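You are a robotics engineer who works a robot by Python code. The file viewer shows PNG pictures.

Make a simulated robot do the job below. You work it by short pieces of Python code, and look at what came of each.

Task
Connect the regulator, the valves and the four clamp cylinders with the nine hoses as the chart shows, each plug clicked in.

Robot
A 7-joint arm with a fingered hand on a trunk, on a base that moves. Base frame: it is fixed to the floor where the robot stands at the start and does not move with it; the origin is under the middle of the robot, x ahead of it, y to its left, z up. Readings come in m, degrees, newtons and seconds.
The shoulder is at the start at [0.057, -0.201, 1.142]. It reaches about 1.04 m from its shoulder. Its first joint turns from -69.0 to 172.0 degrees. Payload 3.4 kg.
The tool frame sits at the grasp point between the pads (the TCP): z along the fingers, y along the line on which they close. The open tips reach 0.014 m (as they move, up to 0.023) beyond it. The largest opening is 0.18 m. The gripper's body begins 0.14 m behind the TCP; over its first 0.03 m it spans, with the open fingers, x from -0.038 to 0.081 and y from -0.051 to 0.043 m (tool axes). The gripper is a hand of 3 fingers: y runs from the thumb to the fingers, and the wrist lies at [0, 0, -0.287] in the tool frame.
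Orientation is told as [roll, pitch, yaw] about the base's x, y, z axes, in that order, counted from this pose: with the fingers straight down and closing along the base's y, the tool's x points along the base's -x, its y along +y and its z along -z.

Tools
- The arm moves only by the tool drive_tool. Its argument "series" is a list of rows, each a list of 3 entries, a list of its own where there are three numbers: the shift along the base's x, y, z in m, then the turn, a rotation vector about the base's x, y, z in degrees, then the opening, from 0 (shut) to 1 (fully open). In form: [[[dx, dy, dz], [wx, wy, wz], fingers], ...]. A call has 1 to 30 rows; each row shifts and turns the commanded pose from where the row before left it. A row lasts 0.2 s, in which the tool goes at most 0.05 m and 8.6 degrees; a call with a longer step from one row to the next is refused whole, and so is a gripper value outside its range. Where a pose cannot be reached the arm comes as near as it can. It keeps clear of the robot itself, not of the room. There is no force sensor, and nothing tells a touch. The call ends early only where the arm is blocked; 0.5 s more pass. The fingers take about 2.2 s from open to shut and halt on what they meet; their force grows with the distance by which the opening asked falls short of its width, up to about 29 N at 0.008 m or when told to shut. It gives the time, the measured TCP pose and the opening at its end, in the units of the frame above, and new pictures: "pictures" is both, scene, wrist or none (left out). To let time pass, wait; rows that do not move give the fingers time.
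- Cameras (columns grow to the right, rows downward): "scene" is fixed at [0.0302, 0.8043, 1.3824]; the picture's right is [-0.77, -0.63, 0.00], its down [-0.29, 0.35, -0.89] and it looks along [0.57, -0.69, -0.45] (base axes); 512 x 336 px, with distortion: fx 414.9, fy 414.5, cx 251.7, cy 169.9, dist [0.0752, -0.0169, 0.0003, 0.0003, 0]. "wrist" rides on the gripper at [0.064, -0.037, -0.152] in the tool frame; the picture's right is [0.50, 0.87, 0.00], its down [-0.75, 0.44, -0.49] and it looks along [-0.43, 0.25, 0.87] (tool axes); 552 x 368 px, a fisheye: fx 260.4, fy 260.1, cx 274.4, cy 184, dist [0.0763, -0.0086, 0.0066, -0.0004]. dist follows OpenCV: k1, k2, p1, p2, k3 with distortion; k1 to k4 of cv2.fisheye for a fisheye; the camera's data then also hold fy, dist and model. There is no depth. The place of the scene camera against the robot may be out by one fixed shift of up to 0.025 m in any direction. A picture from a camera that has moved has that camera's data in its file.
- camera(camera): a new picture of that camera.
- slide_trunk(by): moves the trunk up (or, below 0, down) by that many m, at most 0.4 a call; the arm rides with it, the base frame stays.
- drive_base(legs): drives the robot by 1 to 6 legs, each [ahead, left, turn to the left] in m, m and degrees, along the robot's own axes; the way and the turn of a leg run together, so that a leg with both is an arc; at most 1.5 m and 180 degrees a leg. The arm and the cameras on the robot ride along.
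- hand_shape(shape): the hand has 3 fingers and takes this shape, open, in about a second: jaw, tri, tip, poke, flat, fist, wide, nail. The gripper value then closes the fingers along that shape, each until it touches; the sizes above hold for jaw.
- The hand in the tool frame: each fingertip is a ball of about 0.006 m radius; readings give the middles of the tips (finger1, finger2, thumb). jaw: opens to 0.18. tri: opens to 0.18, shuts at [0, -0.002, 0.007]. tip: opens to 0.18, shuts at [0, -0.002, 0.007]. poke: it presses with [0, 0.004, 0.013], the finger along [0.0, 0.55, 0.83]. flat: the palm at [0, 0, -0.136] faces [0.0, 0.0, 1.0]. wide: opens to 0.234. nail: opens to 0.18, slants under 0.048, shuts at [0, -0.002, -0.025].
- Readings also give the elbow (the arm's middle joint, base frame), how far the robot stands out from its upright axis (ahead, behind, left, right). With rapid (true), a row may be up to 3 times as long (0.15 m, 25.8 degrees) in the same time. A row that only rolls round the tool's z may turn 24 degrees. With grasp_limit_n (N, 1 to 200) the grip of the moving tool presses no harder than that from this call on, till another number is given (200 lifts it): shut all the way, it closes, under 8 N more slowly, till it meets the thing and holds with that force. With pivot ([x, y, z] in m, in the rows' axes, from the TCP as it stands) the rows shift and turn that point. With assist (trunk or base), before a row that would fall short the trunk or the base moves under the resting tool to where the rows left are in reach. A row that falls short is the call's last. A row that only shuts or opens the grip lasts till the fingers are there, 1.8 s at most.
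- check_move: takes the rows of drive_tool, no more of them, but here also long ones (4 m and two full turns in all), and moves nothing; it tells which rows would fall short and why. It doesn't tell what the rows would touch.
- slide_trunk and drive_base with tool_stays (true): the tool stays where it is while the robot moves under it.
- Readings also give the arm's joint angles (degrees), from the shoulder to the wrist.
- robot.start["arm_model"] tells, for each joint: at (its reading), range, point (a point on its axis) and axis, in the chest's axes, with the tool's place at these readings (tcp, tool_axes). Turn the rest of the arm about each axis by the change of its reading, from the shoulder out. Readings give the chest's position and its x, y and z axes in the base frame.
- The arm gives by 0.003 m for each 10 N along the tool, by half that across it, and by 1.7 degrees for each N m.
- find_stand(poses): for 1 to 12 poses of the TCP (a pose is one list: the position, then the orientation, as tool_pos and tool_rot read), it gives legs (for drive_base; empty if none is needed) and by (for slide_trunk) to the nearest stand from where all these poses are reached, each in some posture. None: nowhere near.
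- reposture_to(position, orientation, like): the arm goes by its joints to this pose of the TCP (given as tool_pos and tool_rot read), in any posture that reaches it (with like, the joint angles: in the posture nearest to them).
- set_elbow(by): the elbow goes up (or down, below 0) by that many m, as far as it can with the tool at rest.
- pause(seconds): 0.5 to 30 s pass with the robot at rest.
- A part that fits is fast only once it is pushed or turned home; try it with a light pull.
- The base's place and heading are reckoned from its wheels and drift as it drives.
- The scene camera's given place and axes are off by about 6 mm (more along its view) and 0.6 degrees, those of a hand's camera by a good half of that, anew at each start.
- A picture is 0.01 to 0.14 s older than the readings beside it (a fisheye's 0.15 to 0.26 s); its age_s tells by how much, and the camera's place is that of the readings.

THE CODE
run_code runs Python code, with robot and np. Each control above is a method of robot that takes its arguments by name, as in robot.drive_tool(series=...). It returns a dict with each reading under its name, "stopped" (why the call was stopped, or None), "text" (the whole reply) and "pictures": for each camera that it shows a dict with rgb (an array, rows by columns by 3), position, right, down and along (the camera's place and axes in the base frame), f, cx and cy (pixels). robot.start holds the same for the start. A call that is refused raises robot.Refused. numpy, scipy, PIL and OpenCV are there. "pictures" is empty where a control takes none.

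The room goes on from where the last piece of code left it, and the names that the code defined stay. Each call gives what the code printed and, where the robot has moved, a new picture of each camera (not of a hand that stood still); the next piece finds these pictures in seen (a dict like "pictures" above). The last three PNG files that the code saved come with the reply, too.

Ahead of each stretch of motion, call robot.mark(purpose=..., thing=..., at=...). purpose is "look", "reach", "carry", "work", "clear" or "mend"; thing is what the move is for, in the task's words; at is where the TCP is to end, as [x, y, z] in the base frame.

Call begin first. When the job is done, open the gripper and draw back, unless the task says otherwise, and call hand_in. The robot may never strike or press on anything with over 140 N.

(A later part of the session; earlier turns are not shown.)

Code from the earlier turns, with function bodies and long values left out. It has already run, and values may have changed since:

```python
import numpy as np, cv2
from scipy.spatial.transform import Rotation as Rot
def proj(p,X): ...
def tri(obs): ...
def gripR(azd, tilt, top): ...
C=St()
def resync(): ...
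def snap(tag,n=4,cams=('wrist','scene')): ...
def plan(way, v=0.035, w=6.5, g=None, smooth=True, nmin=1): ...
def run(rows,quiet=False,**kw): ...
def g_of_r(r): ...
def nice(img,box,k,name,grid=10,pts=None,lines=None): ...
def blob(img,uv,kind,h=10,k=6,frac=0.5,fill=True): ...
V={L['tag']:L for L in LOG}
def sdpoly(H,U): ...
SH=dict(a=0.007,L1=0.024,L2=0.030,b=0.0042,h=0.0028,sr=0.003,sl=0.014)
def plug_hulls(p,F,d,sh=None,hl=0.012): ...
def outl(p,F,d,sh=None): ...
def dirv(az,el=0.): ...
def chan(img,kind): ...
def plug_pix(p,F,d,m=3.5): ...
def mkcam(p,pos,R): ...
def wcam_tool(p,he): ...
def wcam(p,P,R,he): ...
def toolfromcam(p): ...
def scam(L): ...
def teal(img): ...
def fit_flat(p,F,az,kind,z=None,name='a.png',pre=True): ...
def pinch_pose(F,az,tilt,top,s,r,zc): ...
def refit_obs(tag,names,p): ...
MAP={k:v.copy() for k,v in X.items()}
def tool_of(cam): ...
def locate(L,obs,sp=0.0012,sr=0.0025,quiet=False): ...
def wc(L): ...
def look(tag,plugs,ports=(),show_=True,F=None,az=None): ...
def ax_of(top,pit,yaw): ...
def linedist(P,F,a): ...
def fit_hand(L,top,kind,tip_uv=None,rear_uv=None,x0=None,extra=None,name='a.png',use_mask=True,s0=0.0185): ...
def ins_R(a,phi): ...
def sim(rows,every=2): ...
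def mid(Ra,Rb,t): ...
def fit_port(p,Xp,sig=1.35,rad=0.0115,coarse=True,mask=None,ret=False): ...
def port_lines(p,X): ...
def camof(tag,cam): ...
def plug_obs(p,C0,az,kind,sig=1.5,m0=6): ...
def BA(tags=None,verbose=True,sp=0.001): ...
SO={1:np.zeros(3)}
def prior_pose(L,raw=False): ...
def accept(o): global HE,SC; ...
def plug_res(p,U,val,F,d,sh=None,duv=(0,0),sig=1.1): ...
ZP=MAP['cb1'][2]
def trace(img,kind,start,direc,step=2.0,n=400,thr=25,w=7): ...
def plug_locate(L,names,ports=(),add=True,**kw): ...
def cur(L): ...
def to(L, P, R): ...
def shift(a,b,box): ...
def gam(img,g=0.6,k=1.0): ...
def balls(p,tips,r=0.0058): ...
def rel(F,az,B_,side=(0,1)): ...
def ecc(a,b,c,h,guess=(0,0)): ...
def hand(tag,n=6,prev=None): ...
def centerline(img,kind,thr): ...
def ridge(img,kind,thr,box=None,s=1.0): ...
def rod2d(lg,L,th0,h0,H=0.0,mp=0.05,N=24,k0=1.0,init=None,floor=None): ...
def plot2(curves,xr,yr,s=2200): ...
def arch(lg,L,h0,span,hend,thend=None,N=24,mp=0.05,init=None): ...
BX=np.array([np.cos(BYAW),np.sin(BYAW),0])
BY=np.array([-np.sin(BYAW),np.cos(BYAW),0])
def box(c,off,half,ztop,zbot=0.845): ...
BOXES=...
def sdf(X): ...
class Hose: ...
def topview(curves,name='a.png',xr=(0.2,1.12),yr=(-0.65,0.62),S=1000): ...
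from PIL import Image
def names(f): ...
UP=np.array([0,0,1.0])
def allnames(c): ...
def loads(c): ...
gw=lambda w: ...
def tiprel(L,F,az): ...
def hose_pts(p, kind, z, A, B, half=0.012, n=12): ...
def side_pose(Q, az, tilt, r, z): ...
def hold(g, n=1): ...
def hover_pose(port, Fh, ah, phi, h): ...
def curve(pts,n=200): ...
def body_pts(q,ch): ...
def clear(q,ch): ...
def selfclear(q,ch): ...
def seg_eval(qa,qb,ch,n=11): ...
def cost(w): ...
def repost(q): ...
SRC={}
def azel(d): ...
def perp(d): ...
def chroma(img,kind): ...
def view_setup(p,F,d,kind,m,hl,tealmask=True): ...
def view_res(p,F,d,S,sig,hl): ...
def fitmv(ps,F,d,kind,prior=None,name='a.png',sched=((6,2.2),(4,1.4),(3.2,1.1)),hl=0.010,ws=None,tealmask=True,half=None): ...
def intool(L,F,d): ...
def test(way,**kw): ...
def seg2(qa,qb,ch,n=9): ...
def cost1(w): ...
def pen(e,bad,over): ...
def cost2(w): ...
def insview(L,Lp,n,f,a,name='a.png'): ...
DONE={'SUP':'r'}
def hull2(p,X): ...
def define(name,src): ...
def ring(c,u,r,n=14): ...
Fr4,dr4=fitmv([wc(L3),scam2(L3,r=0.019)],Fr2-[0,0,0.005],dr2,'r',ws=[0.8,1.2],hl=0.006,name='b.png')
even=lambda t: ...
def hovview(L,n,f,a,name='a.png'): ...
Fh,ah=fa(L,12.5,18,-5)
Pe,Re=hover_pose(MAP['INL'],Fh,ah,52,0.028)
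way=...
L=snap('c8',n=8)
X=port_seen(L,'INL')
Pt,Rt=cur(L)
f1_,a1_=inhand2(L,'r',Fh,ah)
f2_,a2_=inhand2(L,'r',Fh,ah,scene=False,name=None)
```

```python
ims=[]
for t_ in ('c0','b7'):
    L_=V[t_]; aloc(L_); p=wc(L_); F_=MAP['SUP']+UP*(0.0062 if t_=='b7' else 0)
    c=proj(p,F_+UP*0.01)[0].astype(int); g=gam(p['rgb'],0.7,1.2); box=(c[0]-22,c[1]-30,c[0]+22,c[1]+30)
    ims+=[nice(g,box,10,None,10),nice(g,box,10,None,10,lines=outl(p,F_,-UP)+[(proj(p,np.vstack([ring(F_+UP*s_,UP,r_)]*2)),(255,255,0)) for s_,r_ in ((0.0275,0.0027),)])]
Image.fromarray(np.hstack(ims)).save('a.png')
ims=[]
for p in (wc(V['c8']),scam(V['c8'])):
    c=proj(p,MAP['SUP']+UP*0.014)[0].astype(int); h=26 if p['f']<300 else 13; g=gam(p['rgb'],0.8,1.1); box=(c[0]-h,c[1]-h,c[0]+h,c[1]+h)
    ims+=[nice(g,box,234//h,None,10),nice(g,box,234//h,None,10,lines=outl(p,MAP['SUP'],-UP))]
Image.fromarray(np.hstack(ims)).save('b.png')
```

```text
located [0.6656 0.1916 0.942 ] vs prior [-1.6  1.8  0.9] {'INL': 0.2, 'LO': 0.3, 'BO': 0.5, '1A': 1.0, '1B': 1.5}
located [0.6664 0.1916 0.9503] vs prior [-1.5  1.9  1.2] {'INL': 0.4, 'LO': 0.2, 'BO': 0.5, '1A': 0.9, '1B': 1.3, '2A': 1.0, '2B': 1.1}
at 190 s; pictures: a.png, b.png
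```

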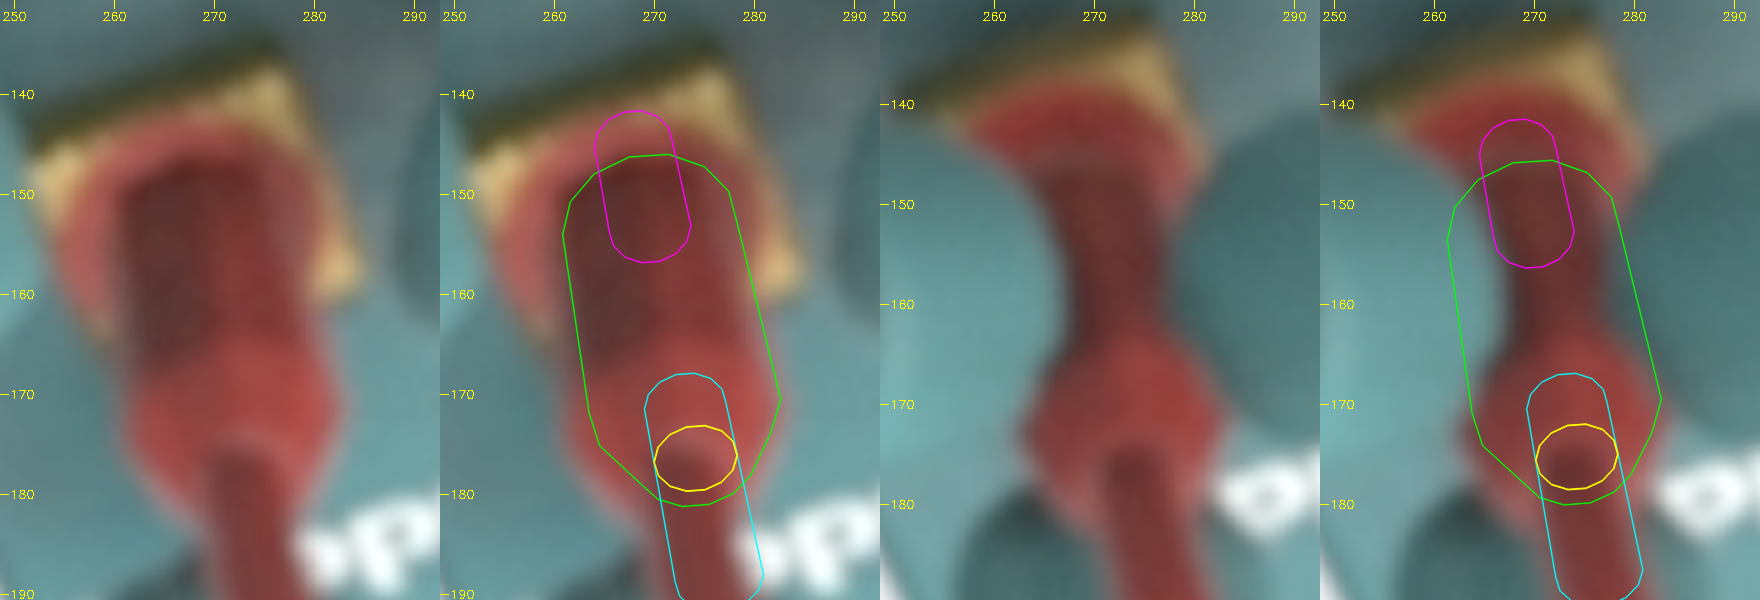

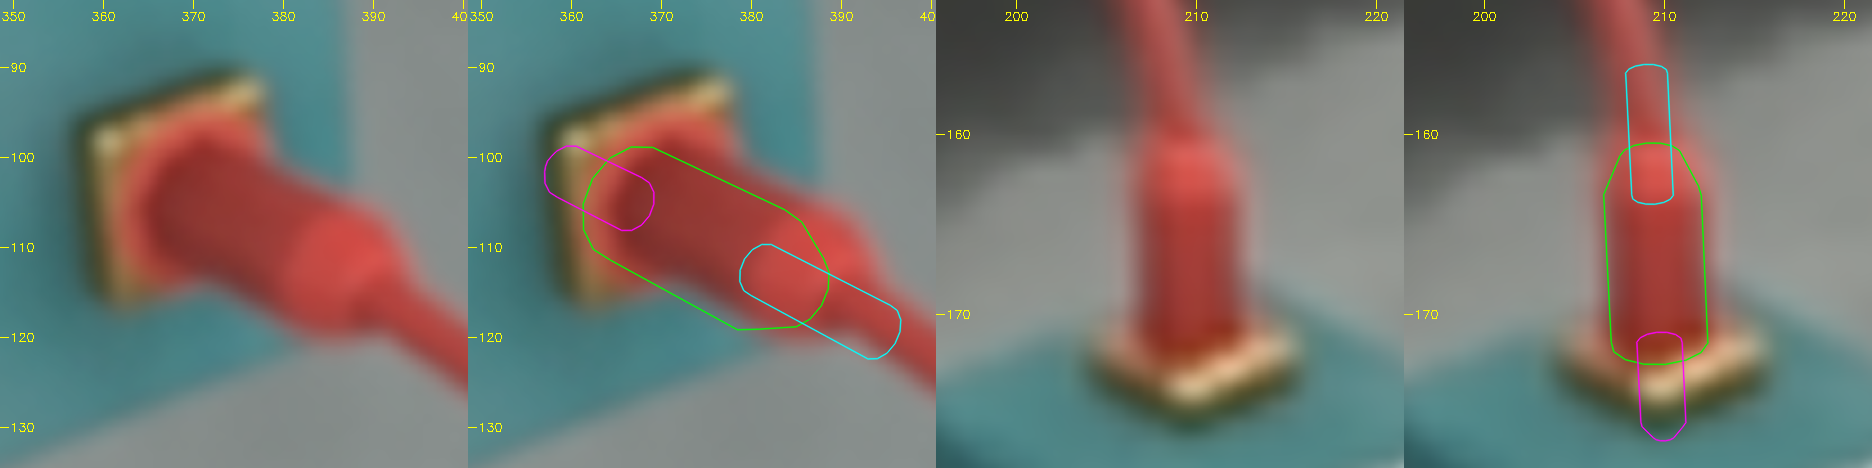

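```python
# fit the body's lengths on free views (two cameras, plug hanging)
best_=[]
L3=V['c3']; pw3=wc(L3); ps3=scam2(L3,r=0.019); p7=wc(V['a7'])
import contextlib
for L1_,L2_ in ((0.0218,0.0275),(0.0225,0.029),(0.0235,0.030),(0.022,0.030),(0.024,0.032)):
    SH.update(L1=L1_,L2=L2_,b=0.004); print(L1_,L2_,end=' ')
    fit2([pw3,ps3],Fr4,dr4,'r',name=None,off=[0.02,1.0])
    fit2([wc(V['c8']),scam(V['c8'])],MAP['SUP'],-UP,'r',name=None,off=[2,1.0],prior=lambda F,d:np.r_[(F-MAP['SUP'])/0.0003,d[:2]/0.01]) if False else None
    fit2([wc(V['X'])],[0.8989,0.265,ZP],dirv(-31.3),'r',name=None,prior=lambda F,d:np.r_[(F[2]-ZP)/0.0003,d[2]/0.02])
    fit2([wc(V['Z'])],[0.881,0.2407,ZP],dirv(-50.3),'r',name=None,prior=lambda F,d:np.r_[(F[2]-ZP-0.0012)/0.0003,d[2]/0.02])
```

```text
cap shift [-1.29 -2.95] rms 0.26
0.0218 0.0275 F [0.2911 0.1224 0.7646] az,el [-172.7  -57.6] sd [0.2 1.1 3.1] [0.9 1.1] rad/off [0.1  0.   0.   0.13 0.44 0.46] cost 42
F [0.8985 0.2645 0.8512] az,el [-32.9  -0.8] sd [0.3 0.2 0.4] [0.8 1.1] rad/off [ 0.15 -0.    0.  ] cost 18
F [0.8792 0.2407 0.8523] az,el [-50.9  -1.6] sd [0.3 0.1 0.3] [0.5 0.7] rad/off [0.12 0.   0.  ] cost 51
0.0225 0.029 F [0.2911 0.122  0.7634] az,el [-171.5  -58.5] sd [0.2 1.  2.7] [0.8 1. ] rad/off [0.1  0.   0.   0.12 0.43 0.21] cost 42
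F [0.8985 0.2645 0.8512] az,el [-32.9  -0.8] sd [0.2 0.2 0.4] [0.7 1.1] rad/off [0.15 0.   0.  ] cost 16
F [0.8794 0.2406 0.8522] az,el [-50.6  -1.9] sd [0.3 0.1 0.3] [0.5 0.7] rad/off [0.11 0.   0.  ] cost 47
0.0235 0.03 F [0.291  0.1216 0.7622] az,el [-169.9  -59.5] sd [0.2 1.  2.6] [0.8 0.9] rad/off [ 0.1   0.    0.    0.12  0.41 -0.02] cost 42
F [0.8986 0.2644 0.8511] az,el [-32.9  -0.7] sd [0.2 0.2 0.4] [0.7 1.1] rad/off [ 0.14  0.   -0.  ] cost 15
F [0.8796 0.2405 0.8521] az,el [-50.1  -2.6] sd [0.3 0.1 0.3] [0.5 0.7] rad/off [0.1 0.  0. ] cost 51
0.022 0.03 F [0.2911 0.1219 0.763 ] az,el [-172.   -58.3] sd [0.2 1.  2.6] [0.8 0.9] rad/off [0.1  0.   0.   0.12 0.47 0.17] cost 44
F [0.8986 0.2645 0.8511] az,el [-32.9  -0.8] sd [0.2 0.2 0.4] [0.7 1.1] rad/off [0.15 0.   0.  ] cost 16
F [0.8795 0.2406 0.8521] az,el [-50.2  -2.3] sd [0.3 0.1 0.3] [0.4 0.7] rad/off [0.1 0.  0. ] cost 50
0.024 0.032 F [0.291  0.1213 0.7614] az,el [-169.   -60.1] sd [0.1 0.9 2.5] [0.7 0.8] rad/off [ 0.1   0.   -0.    0.11  0.41 -0.14] cost 44
F [0.8988 0.2643 0.8511] az,el [-32.8  -0.6] sd [0.2 0.2 0.4] [0.7 1.1] rad/off [ 0.13  0.   -0.  ] cost 17
F [0.8798 0.2404 0.8519] az,el [-49.5  -3.7] sd [0.3 0.1 0.3] [0.4 0.6] rad/off [0.09 0.   0.  ] cost 71
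at 190 s; pictures: none, as the robot has not moved
```

```python
SH.update(L1=0.0228,L2=0.0292,b=0.004,a=0.0066)
define('inh2',SRC['inh2'].replace("a=0.0064*(1+ka)","a=0.0070*(1+ka)"))
L=V['c8']
f1_,a1_=inhand2(L,'r',Fh,ah,so=0.25)
f2_,a2_=inhand2(L,'r',Fh,ah,scene=False,name=None)
for f_,a_ in ((Fh,ah),(f1_,a1_),(f2_,a2_)): print('tip vs port',((Pt+Rt@(f_+a_*SH['sl'])-X)*1e3).round(1),'axis',(Rt@a_).round(3))
```

```text
F [0.6432 0.0773 0.9541] az,el [147.  -87.5] sd [0.4 0.1 0.6] [0.7 1.4] rad/off [-0.03  0.    0.    0.05  0.26  0.08] cost 42
tips s [16.9 15.5 12.7] dist [10.4 10.6 10.2] f [-2.2 -4.6 19.7] pitch 18.9 yaw -2.7
F [0.6426 0.0772 0.954 ] az,el [167.6 -84.6] sd [0.4 0.1 0.7] [0.7 1.9] rad/off [-0.04 -0.    0.  ] cost 35
tips s [16.9 16.1 12.2] dist [10.6 10.3 10.3] f [-1.9 -5.1 19.6] pitch 21.6 yaw -0.9
tip vs port [ 1.9 -1.4 30.5] axis [ 0.     0.001 -1.   ]
tip vs port [ 1.6 -1.7 28.3] axis [-0.036  0.023 -0.999]
tip vs port [ 0.2 -1.9 28.4] axis [-0.093  0.02  -0.995]
at 190 s; pictures: a.png
```

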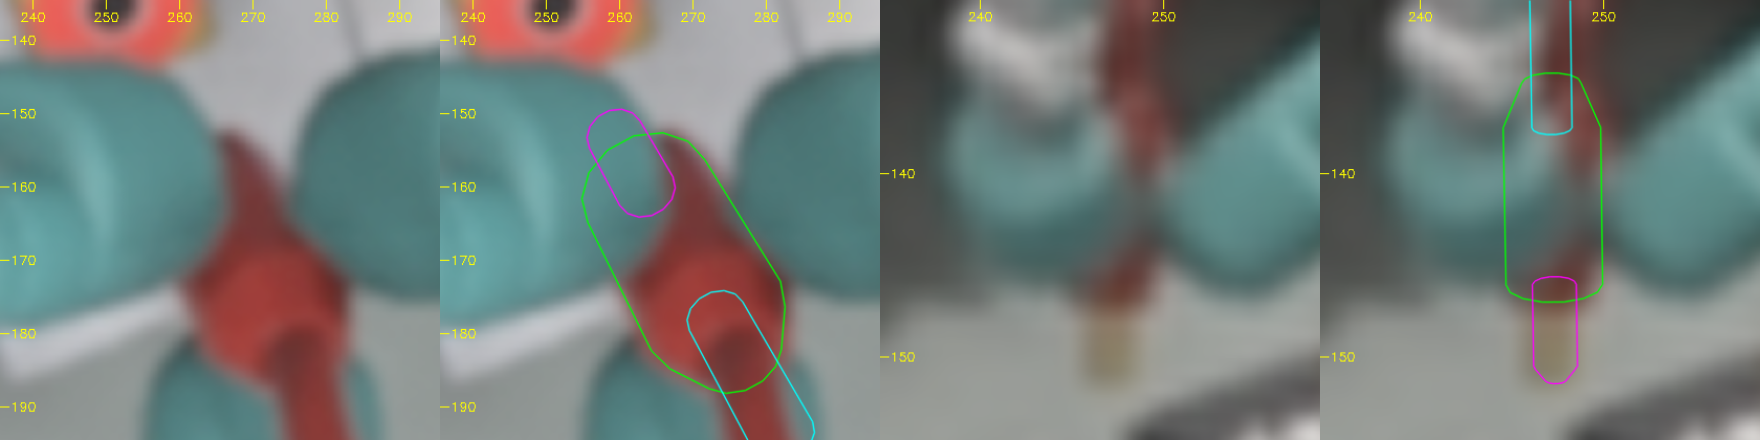

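```python
tipT=(f1_+a1_*SH['sl'])*0.7+(Fh+ah*SH['sl'])*0.3
ah=ah/np.linalg.norm(ah); Fh=tipT-ah*SH['sl']
robot.mark(purpose='work',thing='red hose plug into INLET',at=ins_cmd(L,Fh,ah,X,-0.014)[0].round(3).tolist())
rows=plan([ins_cmd(L,Fh,ah,X,0.014),ins_cmd(L,Fh,ah,X,0.003)],v=0.009)+[[[0,0,-0.00275],[0,0,0],0.0]]*4+hold(0.0,1)
run(rows)
Lp=L
L=snap('c9',n=2); V['c9']=L; print(C.tips*1e3); aloc(L)
insview(L,Lp,'INL',Fh,ah)
```

```text
t 191.7 stopped None pos [0.6384, 0.0711, 0.9383] rot [18.3, 5.1, -53.1] w 0.0165 | err mm [ 0.5 -0.8  3.4] deg [ 0.34 -0.2  -0.2 ]
   q [66.3, 44.9, -80.0, 107.0, 68.6, -69.4, 25.2] elbow [0.3187, -0.2577, 1.2304] tip r [ 9.5 12.1 10.1] z [5.8 5.7 4.5]
[[  7.8   5.4   5.8]
 [-10.    6.8   5.7]
 [ -0.4 -10.1   4.5]]
located [0.6383 0.0781 0.9405] vs prior [ 0.2 -0.1  2.9] {'1B': 0.6, '2A': 1.1, '3B': 0.8}
at 192 s; pictures: scene, wrist, a.png
```

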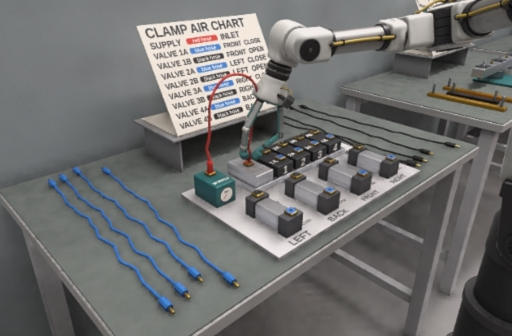

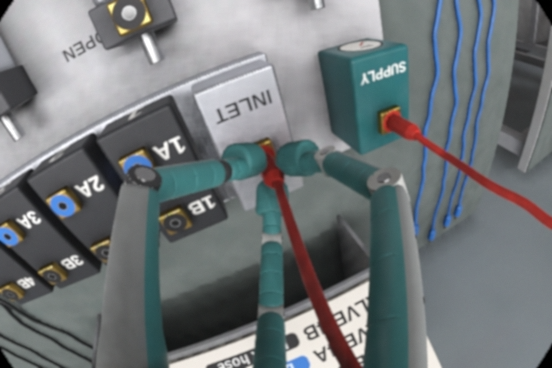

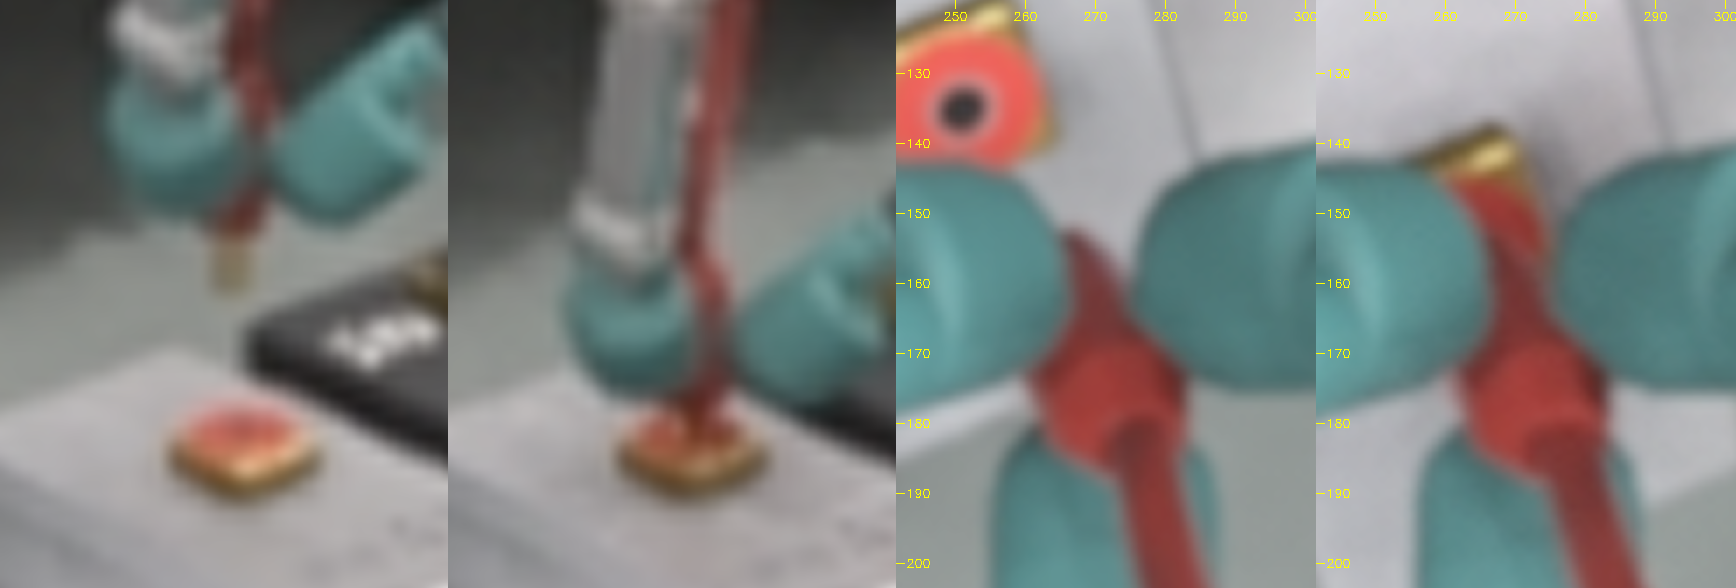

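```python
def tilt_about(Xp,azd,deg):
    Q=Rot.from_rotvec(dirv(azd+90)*np.radians(deg)).as_matrix(); Xc=cmd(Xp,np.eye(3))[0]
    return Xc+Q@(C.cp-Xc),Q@C.cR
P_,R_=tilt_about(X-UP*0.002,39,4)
run(plan([(P_,R_)],v=0.002,w=2,nmin=2)+hold(0.0,1))
z1=C.p[2]-C.cp[2]; L1_=snap('d0',n=1); V['d0']=L1_
run([[[0,0,-0.00275],[0,0,0],0.0]]*4+hold(0.0,2))
Lp=L
L=snap('d1',n=2); V['d1']=L; print(C.tips*1e3); aloc(L)
insview(L,L1_,'INL',Fh,ah)
```

```text
t 192.7 stopped None pos [0.6385, 0.0727, 0.9373] rot [14.3, 5.1, -53.2] w 0.0163 | err mm [-0.8 -0.3  2.2] deg [ 0.47 -0.12  0.04]
   q [68.2, 42.1, -80.5, 103.7, 71.5, -73.5, 24.4] elbow [0.335, -0.2447, 1.234] tip r [10.2 12.1 10.1] z [4.4 5.7 4.5]
t 194.5 stopped None pos [0.6392, 0.0725, 0.9311] rot [14.4, 4.9, -53.4] w 0.0171 | err mm [-0.1 -0.5  7. ] deg [ 0.36 -0.32 -0.16]
   q [67.5, 41.9, -80.6, 103.2, 70.9, -72.9, 24.3] elbow [0.331, -0.2422, 1.2339] tip r [10.2 12.1 10.1] z [4.4 5.7 4.5]
[[  8.3   6.    4.4]
 [-10.    6.8   5.7]
 [ -0.4 -10.1   4.5]]
located [0.6396 0.0794 0.9327] vs prior [ 0.3 -0.2  1.9] {'1B': 0.6, '2A': 1.1, '3B': 0.9}
at 194 s; pictures: scene, wrist, a.png
```

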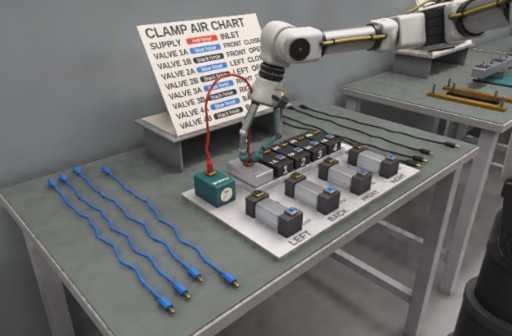

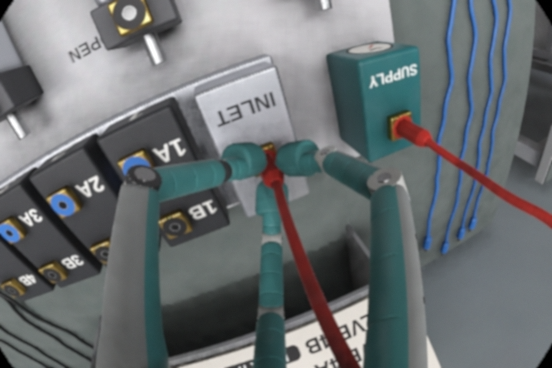

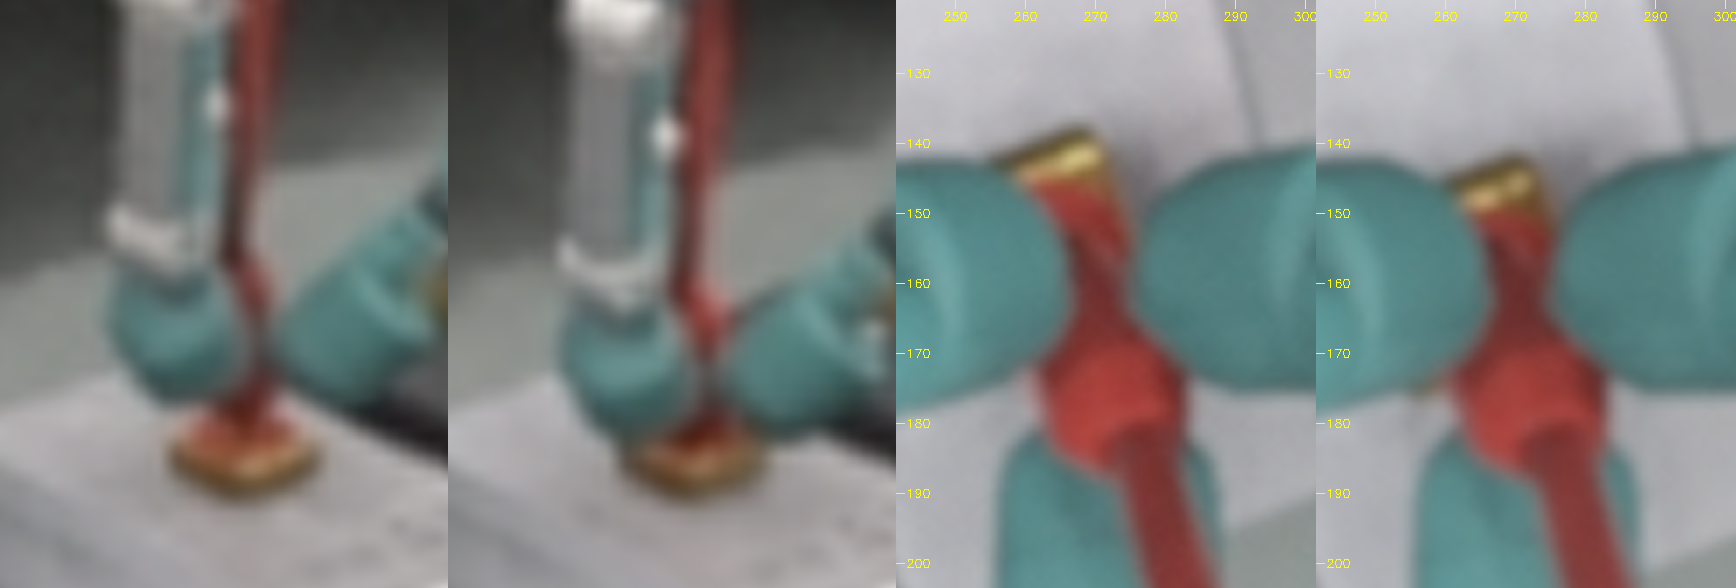

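```python
run([[[0,0,0.0035],[0,0,0],0.0]]*3+hold(0.0,1))
Lp=L
L=snap('d2',n=2); V['d2']=L; print(C.tips*1e3); aloc(L)
insview(L,Lp,'INL',Fh,ah)
```

```text
t 195.9 stopped None pos [0.6372, 0.072, 0.9316] rot [14.0, 5.0, -53.4] w 0.0155 | err mm [-2.1 -1.  -3. ] deg [ 0.21  0.06 -0.13]
   q [67.7, 42.1, -80.5, 103.8, 71.1, -73.5, 24.6] elbow [0.3325, -0.2465, 1.2338] tip r [10.2 11.5  9.7] z [4.4 5.8 6.3]
[[  8.3   6.    4.4]
 [-10.    5.6   5.8]
 [ -0.6  -9.7   6.3]]
located [0.6388 0.0793 0.9342] vs prior [1.5 0.3 2.6] {'1B': 0.7, '2A': 0.9, '3B': 0.8}
at 196 s; pictures: scene, wrist, a.png
```

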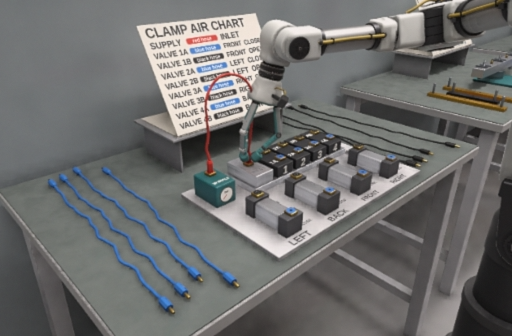

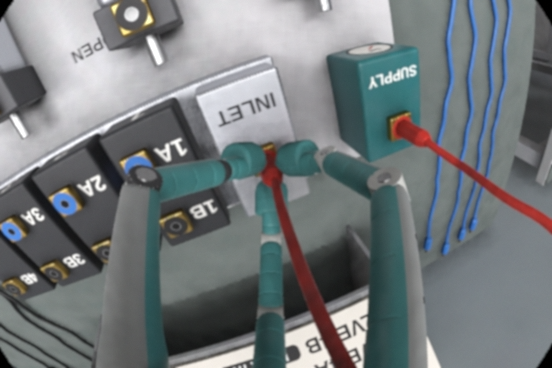

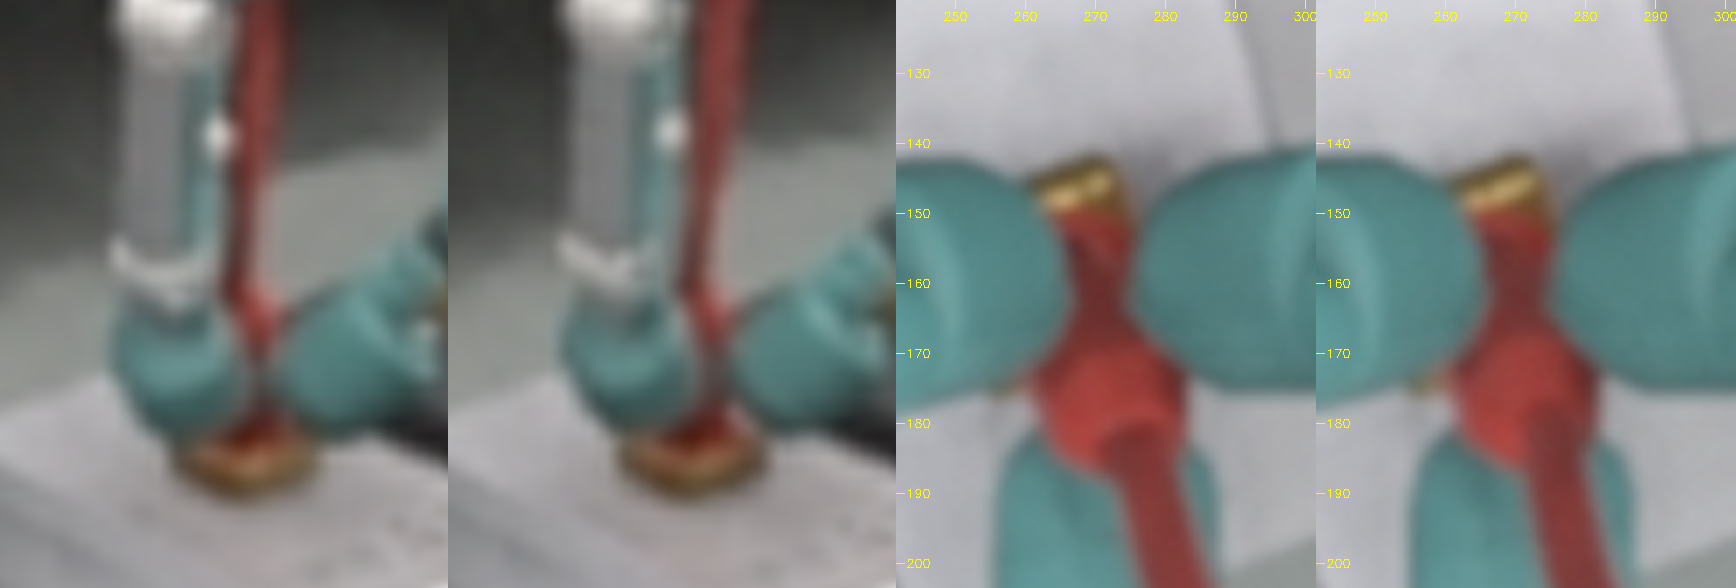

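```python
DONE['INL']='r'
robot.mark(purpose='clear',thing='red hose plug in INLET',at=[0.59,0.04,1.0])
g20=g_of_r(0.020)
run([[[0,0,-0.0035],[0,0,0],g20]]+hold(g20,2))
th=-C.cR[:,1].copy(); th[2]=0; th/=np.linalg.norm(th)
Pb=np.array([0.472,0.370,0.895]); Rb=gripR(202,0,'th'); g15=g_of_r(0.016)
way=[(C.cp+th*0.022+UP*0.018,C.cR,g20),(C.cp+th*0.075+UP*0.06,mid(C.cR,Rb,0.3),g20),cmd([0.50,0.16,1.0],mid(C.cR,Rb,0.8))+(g20,),cmd([0.475,0.33,0.94],Rb)+(g15,),cmd(Pb,Rb)+(g15,)]
robot.mark(purpose='reach',thing='blue hose',at=[0.472,0.37,0.857])
mv(way,v=0.04,settle=2)
L=snap('e0',n=3); V['e0']=L; aloc(L)
Fb,db=fit2([wc(L),scam(L)],[0.418,0.377,ZP],dirv(172),'b',off=[0.02,1.0],prior=lambda F,d:np.r_[(F[2]-ZP)/0.0004,d[2]/0.03])
ims=[]
for n in ('SUP','INL'):
    p=scam(L); c=proj(p,MAP[n]+UP*0.014)[0].astype(int); h=13; g=gam(p['rgb'],0.8,1.1); box=(c[0]-h,c[1]-h,c[0]+h,c[1]+h)
    ims+=[nice(g,box,16,None,10),nice(g,box,16,None,10,lines=outl(p,MAP[n],-UP))]
Image.fromarray(np.hstack(ims)).save('b.png')
```

```text
t 197.1 stopped None pos [0.637, 0.0726, 0.9306] rot [14.0, 5.0, -53.4] w 0.0267 | err mm [-2.3 -0.4 -0.5] deg [ 0.21  0.06 -0.13]
   q [67.6, 42.0, -80.5, 103.6, 71.0, -73.4, 24.6] elbow [0.3339, -0.245, 1.232] tip r [19.6 19.  19.9] z [6.9 6.7 7.3]
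t 200.5 stopped None pos [0.4725, 0.3631, 0.8937] rot [0.1, 0.2, -67.8] w 0.0181 | err mm [ 0.5 -0.  -1.3] deg [ 0.22 -0.02  0.11]
   q [67.5, 3.1, -91.9, 97.9, 66.8, -90.1, 73.0] elbow [0.4032, 0.0022, 1.1939] tip r [16.  16.2 15.8] z [7.2 6.6 7.4]
located [0.4735 0.369  0.8963] vs prior [ 1.2 -1.2  2.9] {'LC': 0.2}
F [0.4208 0.3829 0.8513] az,el [170.5  -2.2] sd [0.1 0.1 0.4] [0.4 1. ] rad/off [ 0.16 -0.   -0.    0.04 -0.31 -1.78] cost 66
at 200 s; pictures: scene, wrist, a.png, b.png
```

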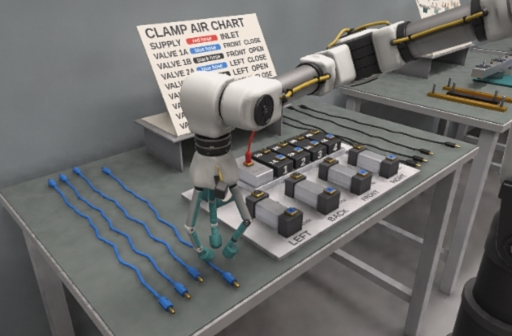

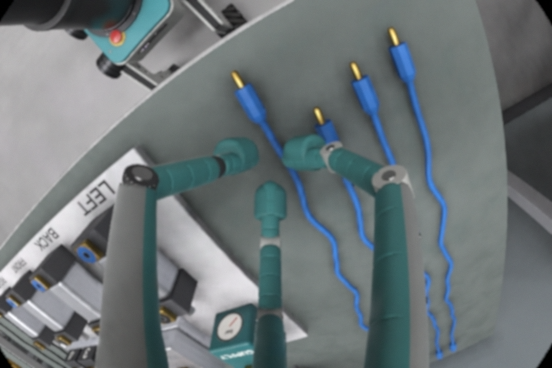

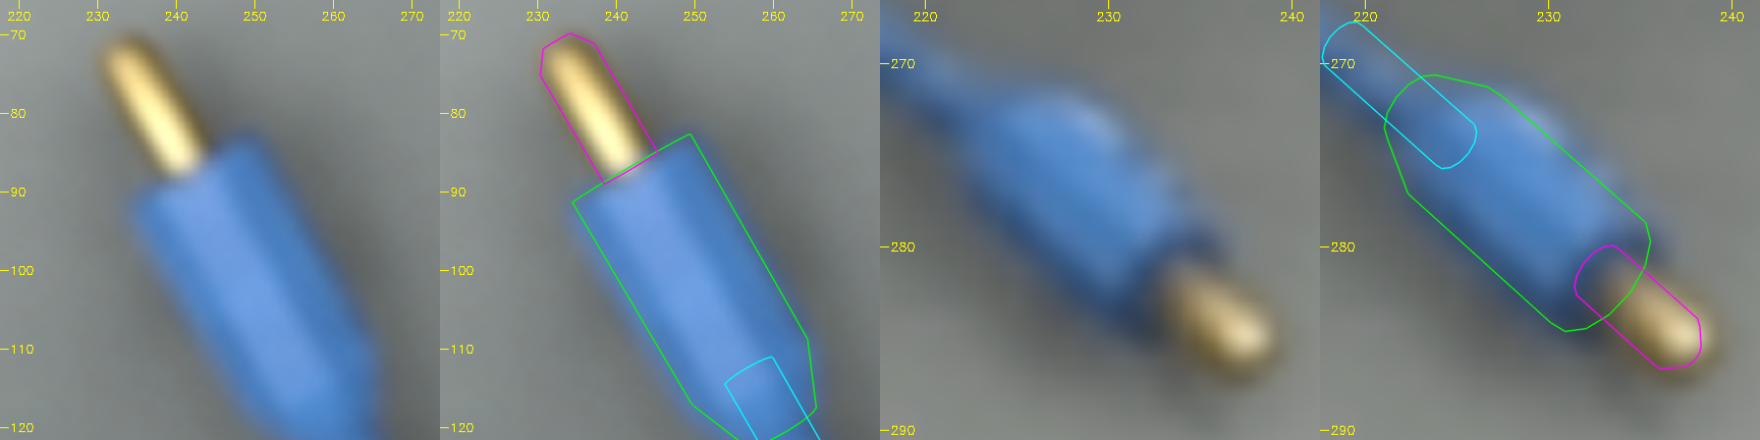

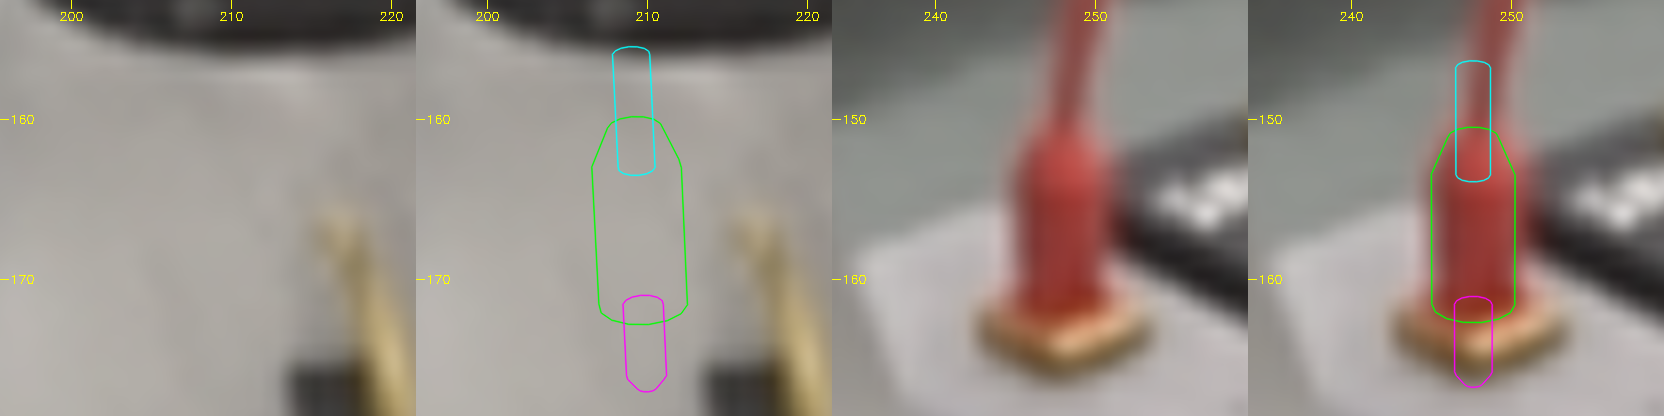

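```python
_pp=prior_pose; ZO={0:0.0,1:0.0,2:0.0022}
def prior_pose(L,raw=False):
    P,R=_pp(L,raw); return (P,R) if raw else (P+[0,0,ZO[L['stand']]],R)
def cmd(P,R):
    so=SO[C.stand]; Rz=Rot.from_rotvec([0,0,so[2]]).as_matrix(); return Rz.T@(np.array(P)-[so[0],so[1],ZO[C.stand]]),Rz.T@R
define('drag','''
UE=0.3335
def drag_rows(L,F,d,kind,side=30,over=0.125,sg=0.052,lat=0.0,zg=0.0132):
    az=azel(d)[0]; dh=dirv(az); A=F-dh*(sg-0.012); B=F-dh*(sg+0.012)
    hp=hose_pts(wc(L),kind,ZT+0.0047,A[:2],B[:2],half=0.009,n=5); good=hp[hp[:,2]>0.45*hp[:,2].max()]
    nn=dirv(az+90); o=np.median((np.c_[good[:,:2],np.zeros(len(good))]-F*[1,1,0])@nn); print('hose offset',round(o*1e3,1),hp[:,2].round(0))
    G=F-dh*sg+nn*(np.clip(o,-0.004,0.004)+0.0025*(-1 if side>0 else 1)); G[2]=ZT+zg; R=gripR(az+side,0,'th')
    dist=F@BX-UE+over; fw=-BX*1.0; E=G+fw*dist+BY*lat; ge=E@BX-UE
    Q=lambda t:Rot.from_rotvec(np.cross(fw,UP)*np.radians(t)).as_matrix()
    return G,R,[(G+UP*0.002+fw*0.01,R),(G+(E-G)*(1+(ge-0.0)/dist)+UP*0.002,R),(G+(E-G)*(1+(ge+0.035)/dist)-UP*0.004,Q(8)@R),(E-fw*0.005-UP*0.021,Q(22)@R)]
''')
print(BX,BY,BOXES[0][0]@BX-BOXES[0][1][0])
G,Rg,way=drag_rows(L,Fb,db,'b')
print(G.round(4),[(w_[0].round(3),np.round(azel(w_[1][:,2]))) for w_ in way])
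```

```text
[ 0.99133058 -0.13139134  0.        ] [0.13139134 0.99133058 0.        ] 0.33438177917416845
hose offset 0.5 [89. 89. 77. 53. 22.]
[0.4724 0.3763 0.8583] [(array([0.463, 0.378, 0.86 ]), array([-180.,  -90.])), (array([0.388, 0.388, 0.86 ]), array([-180.,  -90.])), (array([0.353, 0.392, 0.854]), array([172., -82.])), (array([0.32 , 0.396, 0.837]), array([172., -68.]))]
at 200 s; pictures: none, as the robot has not moved
```

```python
define('drag',SRC['drag'].replace("0.0025*(-1 if side>0 else 1)","0.0025*(1 if side>0 else -1)"))
G,Rg,way=drag_rows(L,Fb,db,'b')
Pc,Rc=to(L,G,Rg)
rows=plan([(Pc+UP*0.012,Rc),(Pc,Rc)],v=0.013)+hold(gw(0.0155),1)+hold(gw(0.011),2)+hold(gw(0.007),3)
run(rows,grasp_limit_n=2.5); print(C.tips*1e3)
L0=L
L=snap('e1',n=1); V['e1']=L
nice(gam(L['wrist']['rgb'],0.75,1.15),(215,95,335,235),6,'a.png',20);
```

```text
hose offset 0.5 [89. 89. 77. 53. 22.]
t 203.6 stopped None pos [0.4689, 0.3661, 0.8573] rot [0.0, -0.1, -69.7] w 0.0064 | err mm [-1.2  0.6  0.3] deg [ 0.02 -0.03 -0.19]
   q [64.6, 2.3, -93.9, 94.9, 63.9, -87.7, 73.5] elbow [0.3946, 0.0068, 1.1739] tip r [6.8 5.8 7.7] z [5.7 5.2 7.2]
[[ 5.7  3.7  5.7]
 [-5.   2.9  5.2]
 [-0.1 -7.7  7.2]]
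at 204 s; pictures: scene, wrist, a.png
```

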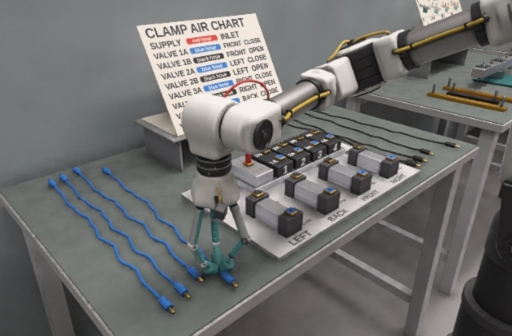

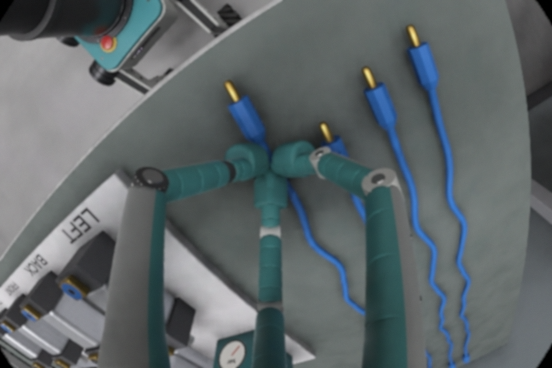

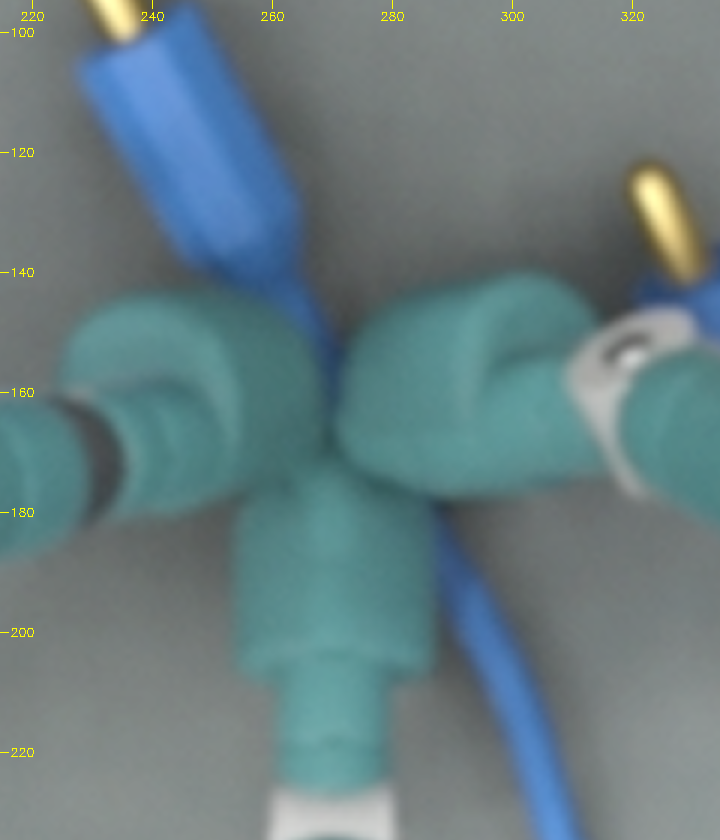

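```python
L=snap('e1',n=4); V['e1']=L
L0=V['e0']
Pe1=G.copy(); 
La=dict(L); La['P']=G.copy(); La['Rt']=Rg.copy()
pa,pb=wc(L0),wc(La)
for F_,az_ in (([0.4208,0.3829,ZP],170.5),([0.472,0.458,ZP],172),([0.467,0.497,ZP],172)):
    F1,d1=fit2([pa],F_,dirv(az_),'b',name=None,sched=((8,3),(4,1.4),(2.8,0.95)),prior=lambda F,d:np.r_[(F[2]-ZP)/0.0002,d[2]/0.01])
    F2,d2=fit2([pb],F1,d1,'b',name=None,sched=((8,3),(4,1.4),(2.8,0.95)),prior=lambda F,d:np.r_[(F[2]-ZP)/0.0002,d[2]/0.01])
    X_,e_=tri([(pa,proj(pa,F1-d1*0.01)[0]),(pb,proj(pb,F2-d2*0.01)[0])]); print('height over assumed axis',round((X_[2]-ZP)*1e3,1),np.round(e_,1))
print(C.cp,C.p,cap_shift(L,r=0.0068),cap_shift(L0,r=0.016))
```

```text
F [0.4209 0.3829 0.8512] az,el [170.   0.] sd [0.1 0.1 0.2] [0.4 0.5] rad/off [ 0.16 -0.    0.  ] cost 42
F [0.4227 0.3856 0.8512] az,el [167.1  -0.3] sd [0.1 0.1 0.2] [0.3 0.5] rad/off [ 0.12 -0.    0.  ] cost 53
height over assumed axis -15.8 [[ 1.5  0.5]
 [-1.8 -0.6]]
F [0.4695 0.4577 0.8512] az,el [171.6  -1.1] sd [0.1 0.1 0.2] [0.3 0.5] rad/off [0.12 0.   0.  ] cost 50
F [0.4692 0.4575 0.8512] az,el [171.4  -1.7] sd [0.1 0.1 0.2] [0.3 0.5] rad/off [0.08 0.   0.  ] cost 90
height over assumed axis -3.8 [[-0.1  0.1]
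 [ 0.1 -0.1]]
F [0.4639 0.4972 0.8512] az,el [171.   -0.9] sd [0.1 0.1 0.2] [0.4 0.5] rad/off [0.11 0.   0.  ] cost 54
F [0.4638 0.4963 0.8512] az,el [170.2  -1.4] sd [0.1 0.1 0.2] [0.3 0.5] rad/off [0.08 0.   0.  ] cost 92
height over assumed axis -6.6 [[-0.1  0.4]
 [ 0.2 -0.4]]
[0.470093 0.365494 0.857035] [0.4689 0.3661 0.8573] (array([ 0.86921536, -1.44203681]), 0.2447295986243007) (array([ 0.54862851, -0.16595709]), 0.24281113739832497)
at 204 s; pictures: none, as the robot has not moved
```

```python
robot.mark(purpose='mend',thing='blue hose',at=(G-UP*0.004).round(3).tolist())
rows=hold(g15,2)+[[[0,0.0005,-0.002],[0,0,0],g15]]*2+hold(g15,1)+hold(gw(0.0155),1)+hold(gw(0.011),2)+hold(gw(0.007),3)
run(rows,grasp_limit_n=2.5); print(C.tips*1e3)
L=snap('e2',n=1); V['e2']=L
nice(gam(L['wrist']['rgb'],0.75,1.15),(215,95,335,235),6,'a.png',20);
```

```text
t 207.2 stopped None pos [0.469, 0.3665, 0.854] rot [0.0, -0.1, -69.7] w 0.0139 | err mm [-1.1  0.   0.9] deg [ 0.02 -0.03 -0.19]
   q [64.4, 2.1, -94.1, 94.4, 63.6, -87.4, 73.3] elbow [0.3924, 0.0068, 1.1758] tip r [10.  10.7 11.8] z [6.9 5.8 7. ]
[[  8.8   4.8   6.9]
 [ -9.6   4.8   5.8]
 [ -0.1 -11.8   7. ]]
at 207 s; pictures: scene, wrist, a.png
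```

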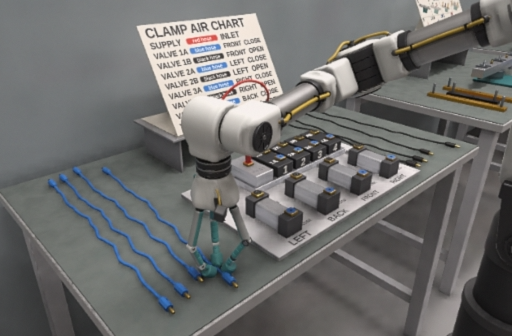

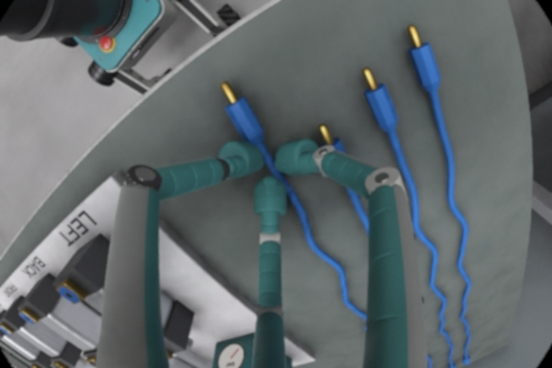

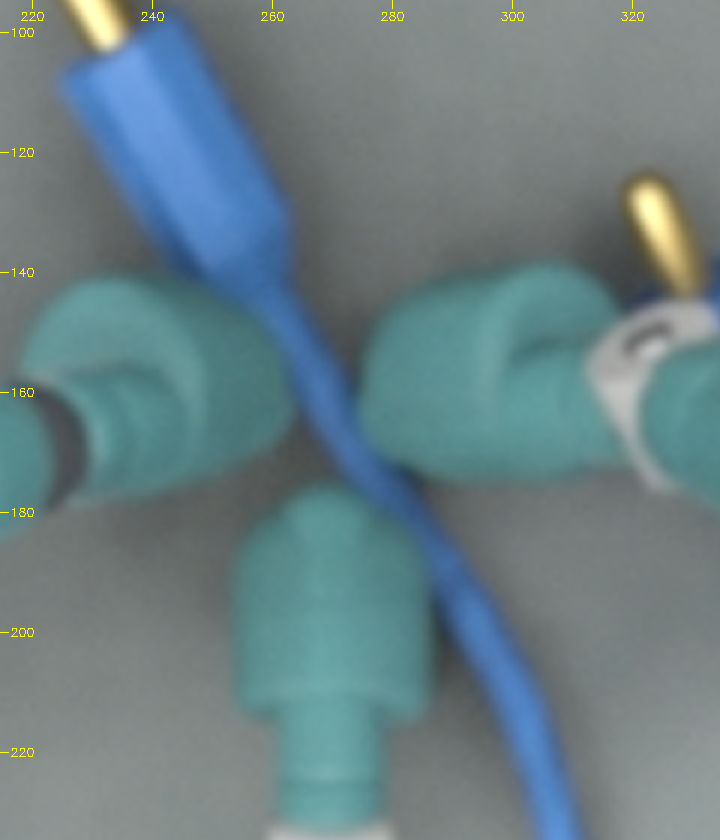

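```python
def relway(way,G,Rg):
    Q=C.cR@Rg.T; return [(C.cp+Q@(w_[0]-G),Q@w_[1])+tuple(w_[2:]) for w_ in way]
robot.mark(purpose='work',thing='blue hose over the table edge',at=way[-1][0].round(3).tolist())
w2=relway(way,G,Rg)
rows=plan(w2,v=0.025,w=6); k_,t_=ok(rows); print(k_,len(rows))
if k_:
    run(rows+hold(C.g,1)); print(C.tips*1e3)
    L=snap('e3',n=1); V['e3']=L
    nice(gam(L['wrist']['rgb'],0.75,1.15),(205,85,345,245),5,'a.png',20);
    c_=proj(scam(L),cur(L)[0])[0].astype(int); nice(gam(L['scene']['rgb'],0.8,1.1),(c_[0]-60,c_[1]-60,c_[0]+50,min(335,c_[1]+40)),7,'b.png',20)
```

```text
True 9
t 209.6 stopped None pos [0.3177, 0.3883, 0.8327] rot [-19.6, 10.3, -71.4] w 0.0059 | err mm [-0.4  1.6  0.6] deg [ 0.27  0.03 -0.13]
   q [55.5, 1.8, -90.4, 97.9, 76.6, -88.1, 74.9] elbow [0.3657, 0.0084, 1.1229] tip r [ 9.9 10.   9.7] z [7.4 6.6 7.7]
[[ 8.1  5.7  7.4]
 [-8.6  5.2  6.6]
 [-0.2 -9.7  7.7]]
at 210 s; pictures: scene, wrist, a.png, b.png
```

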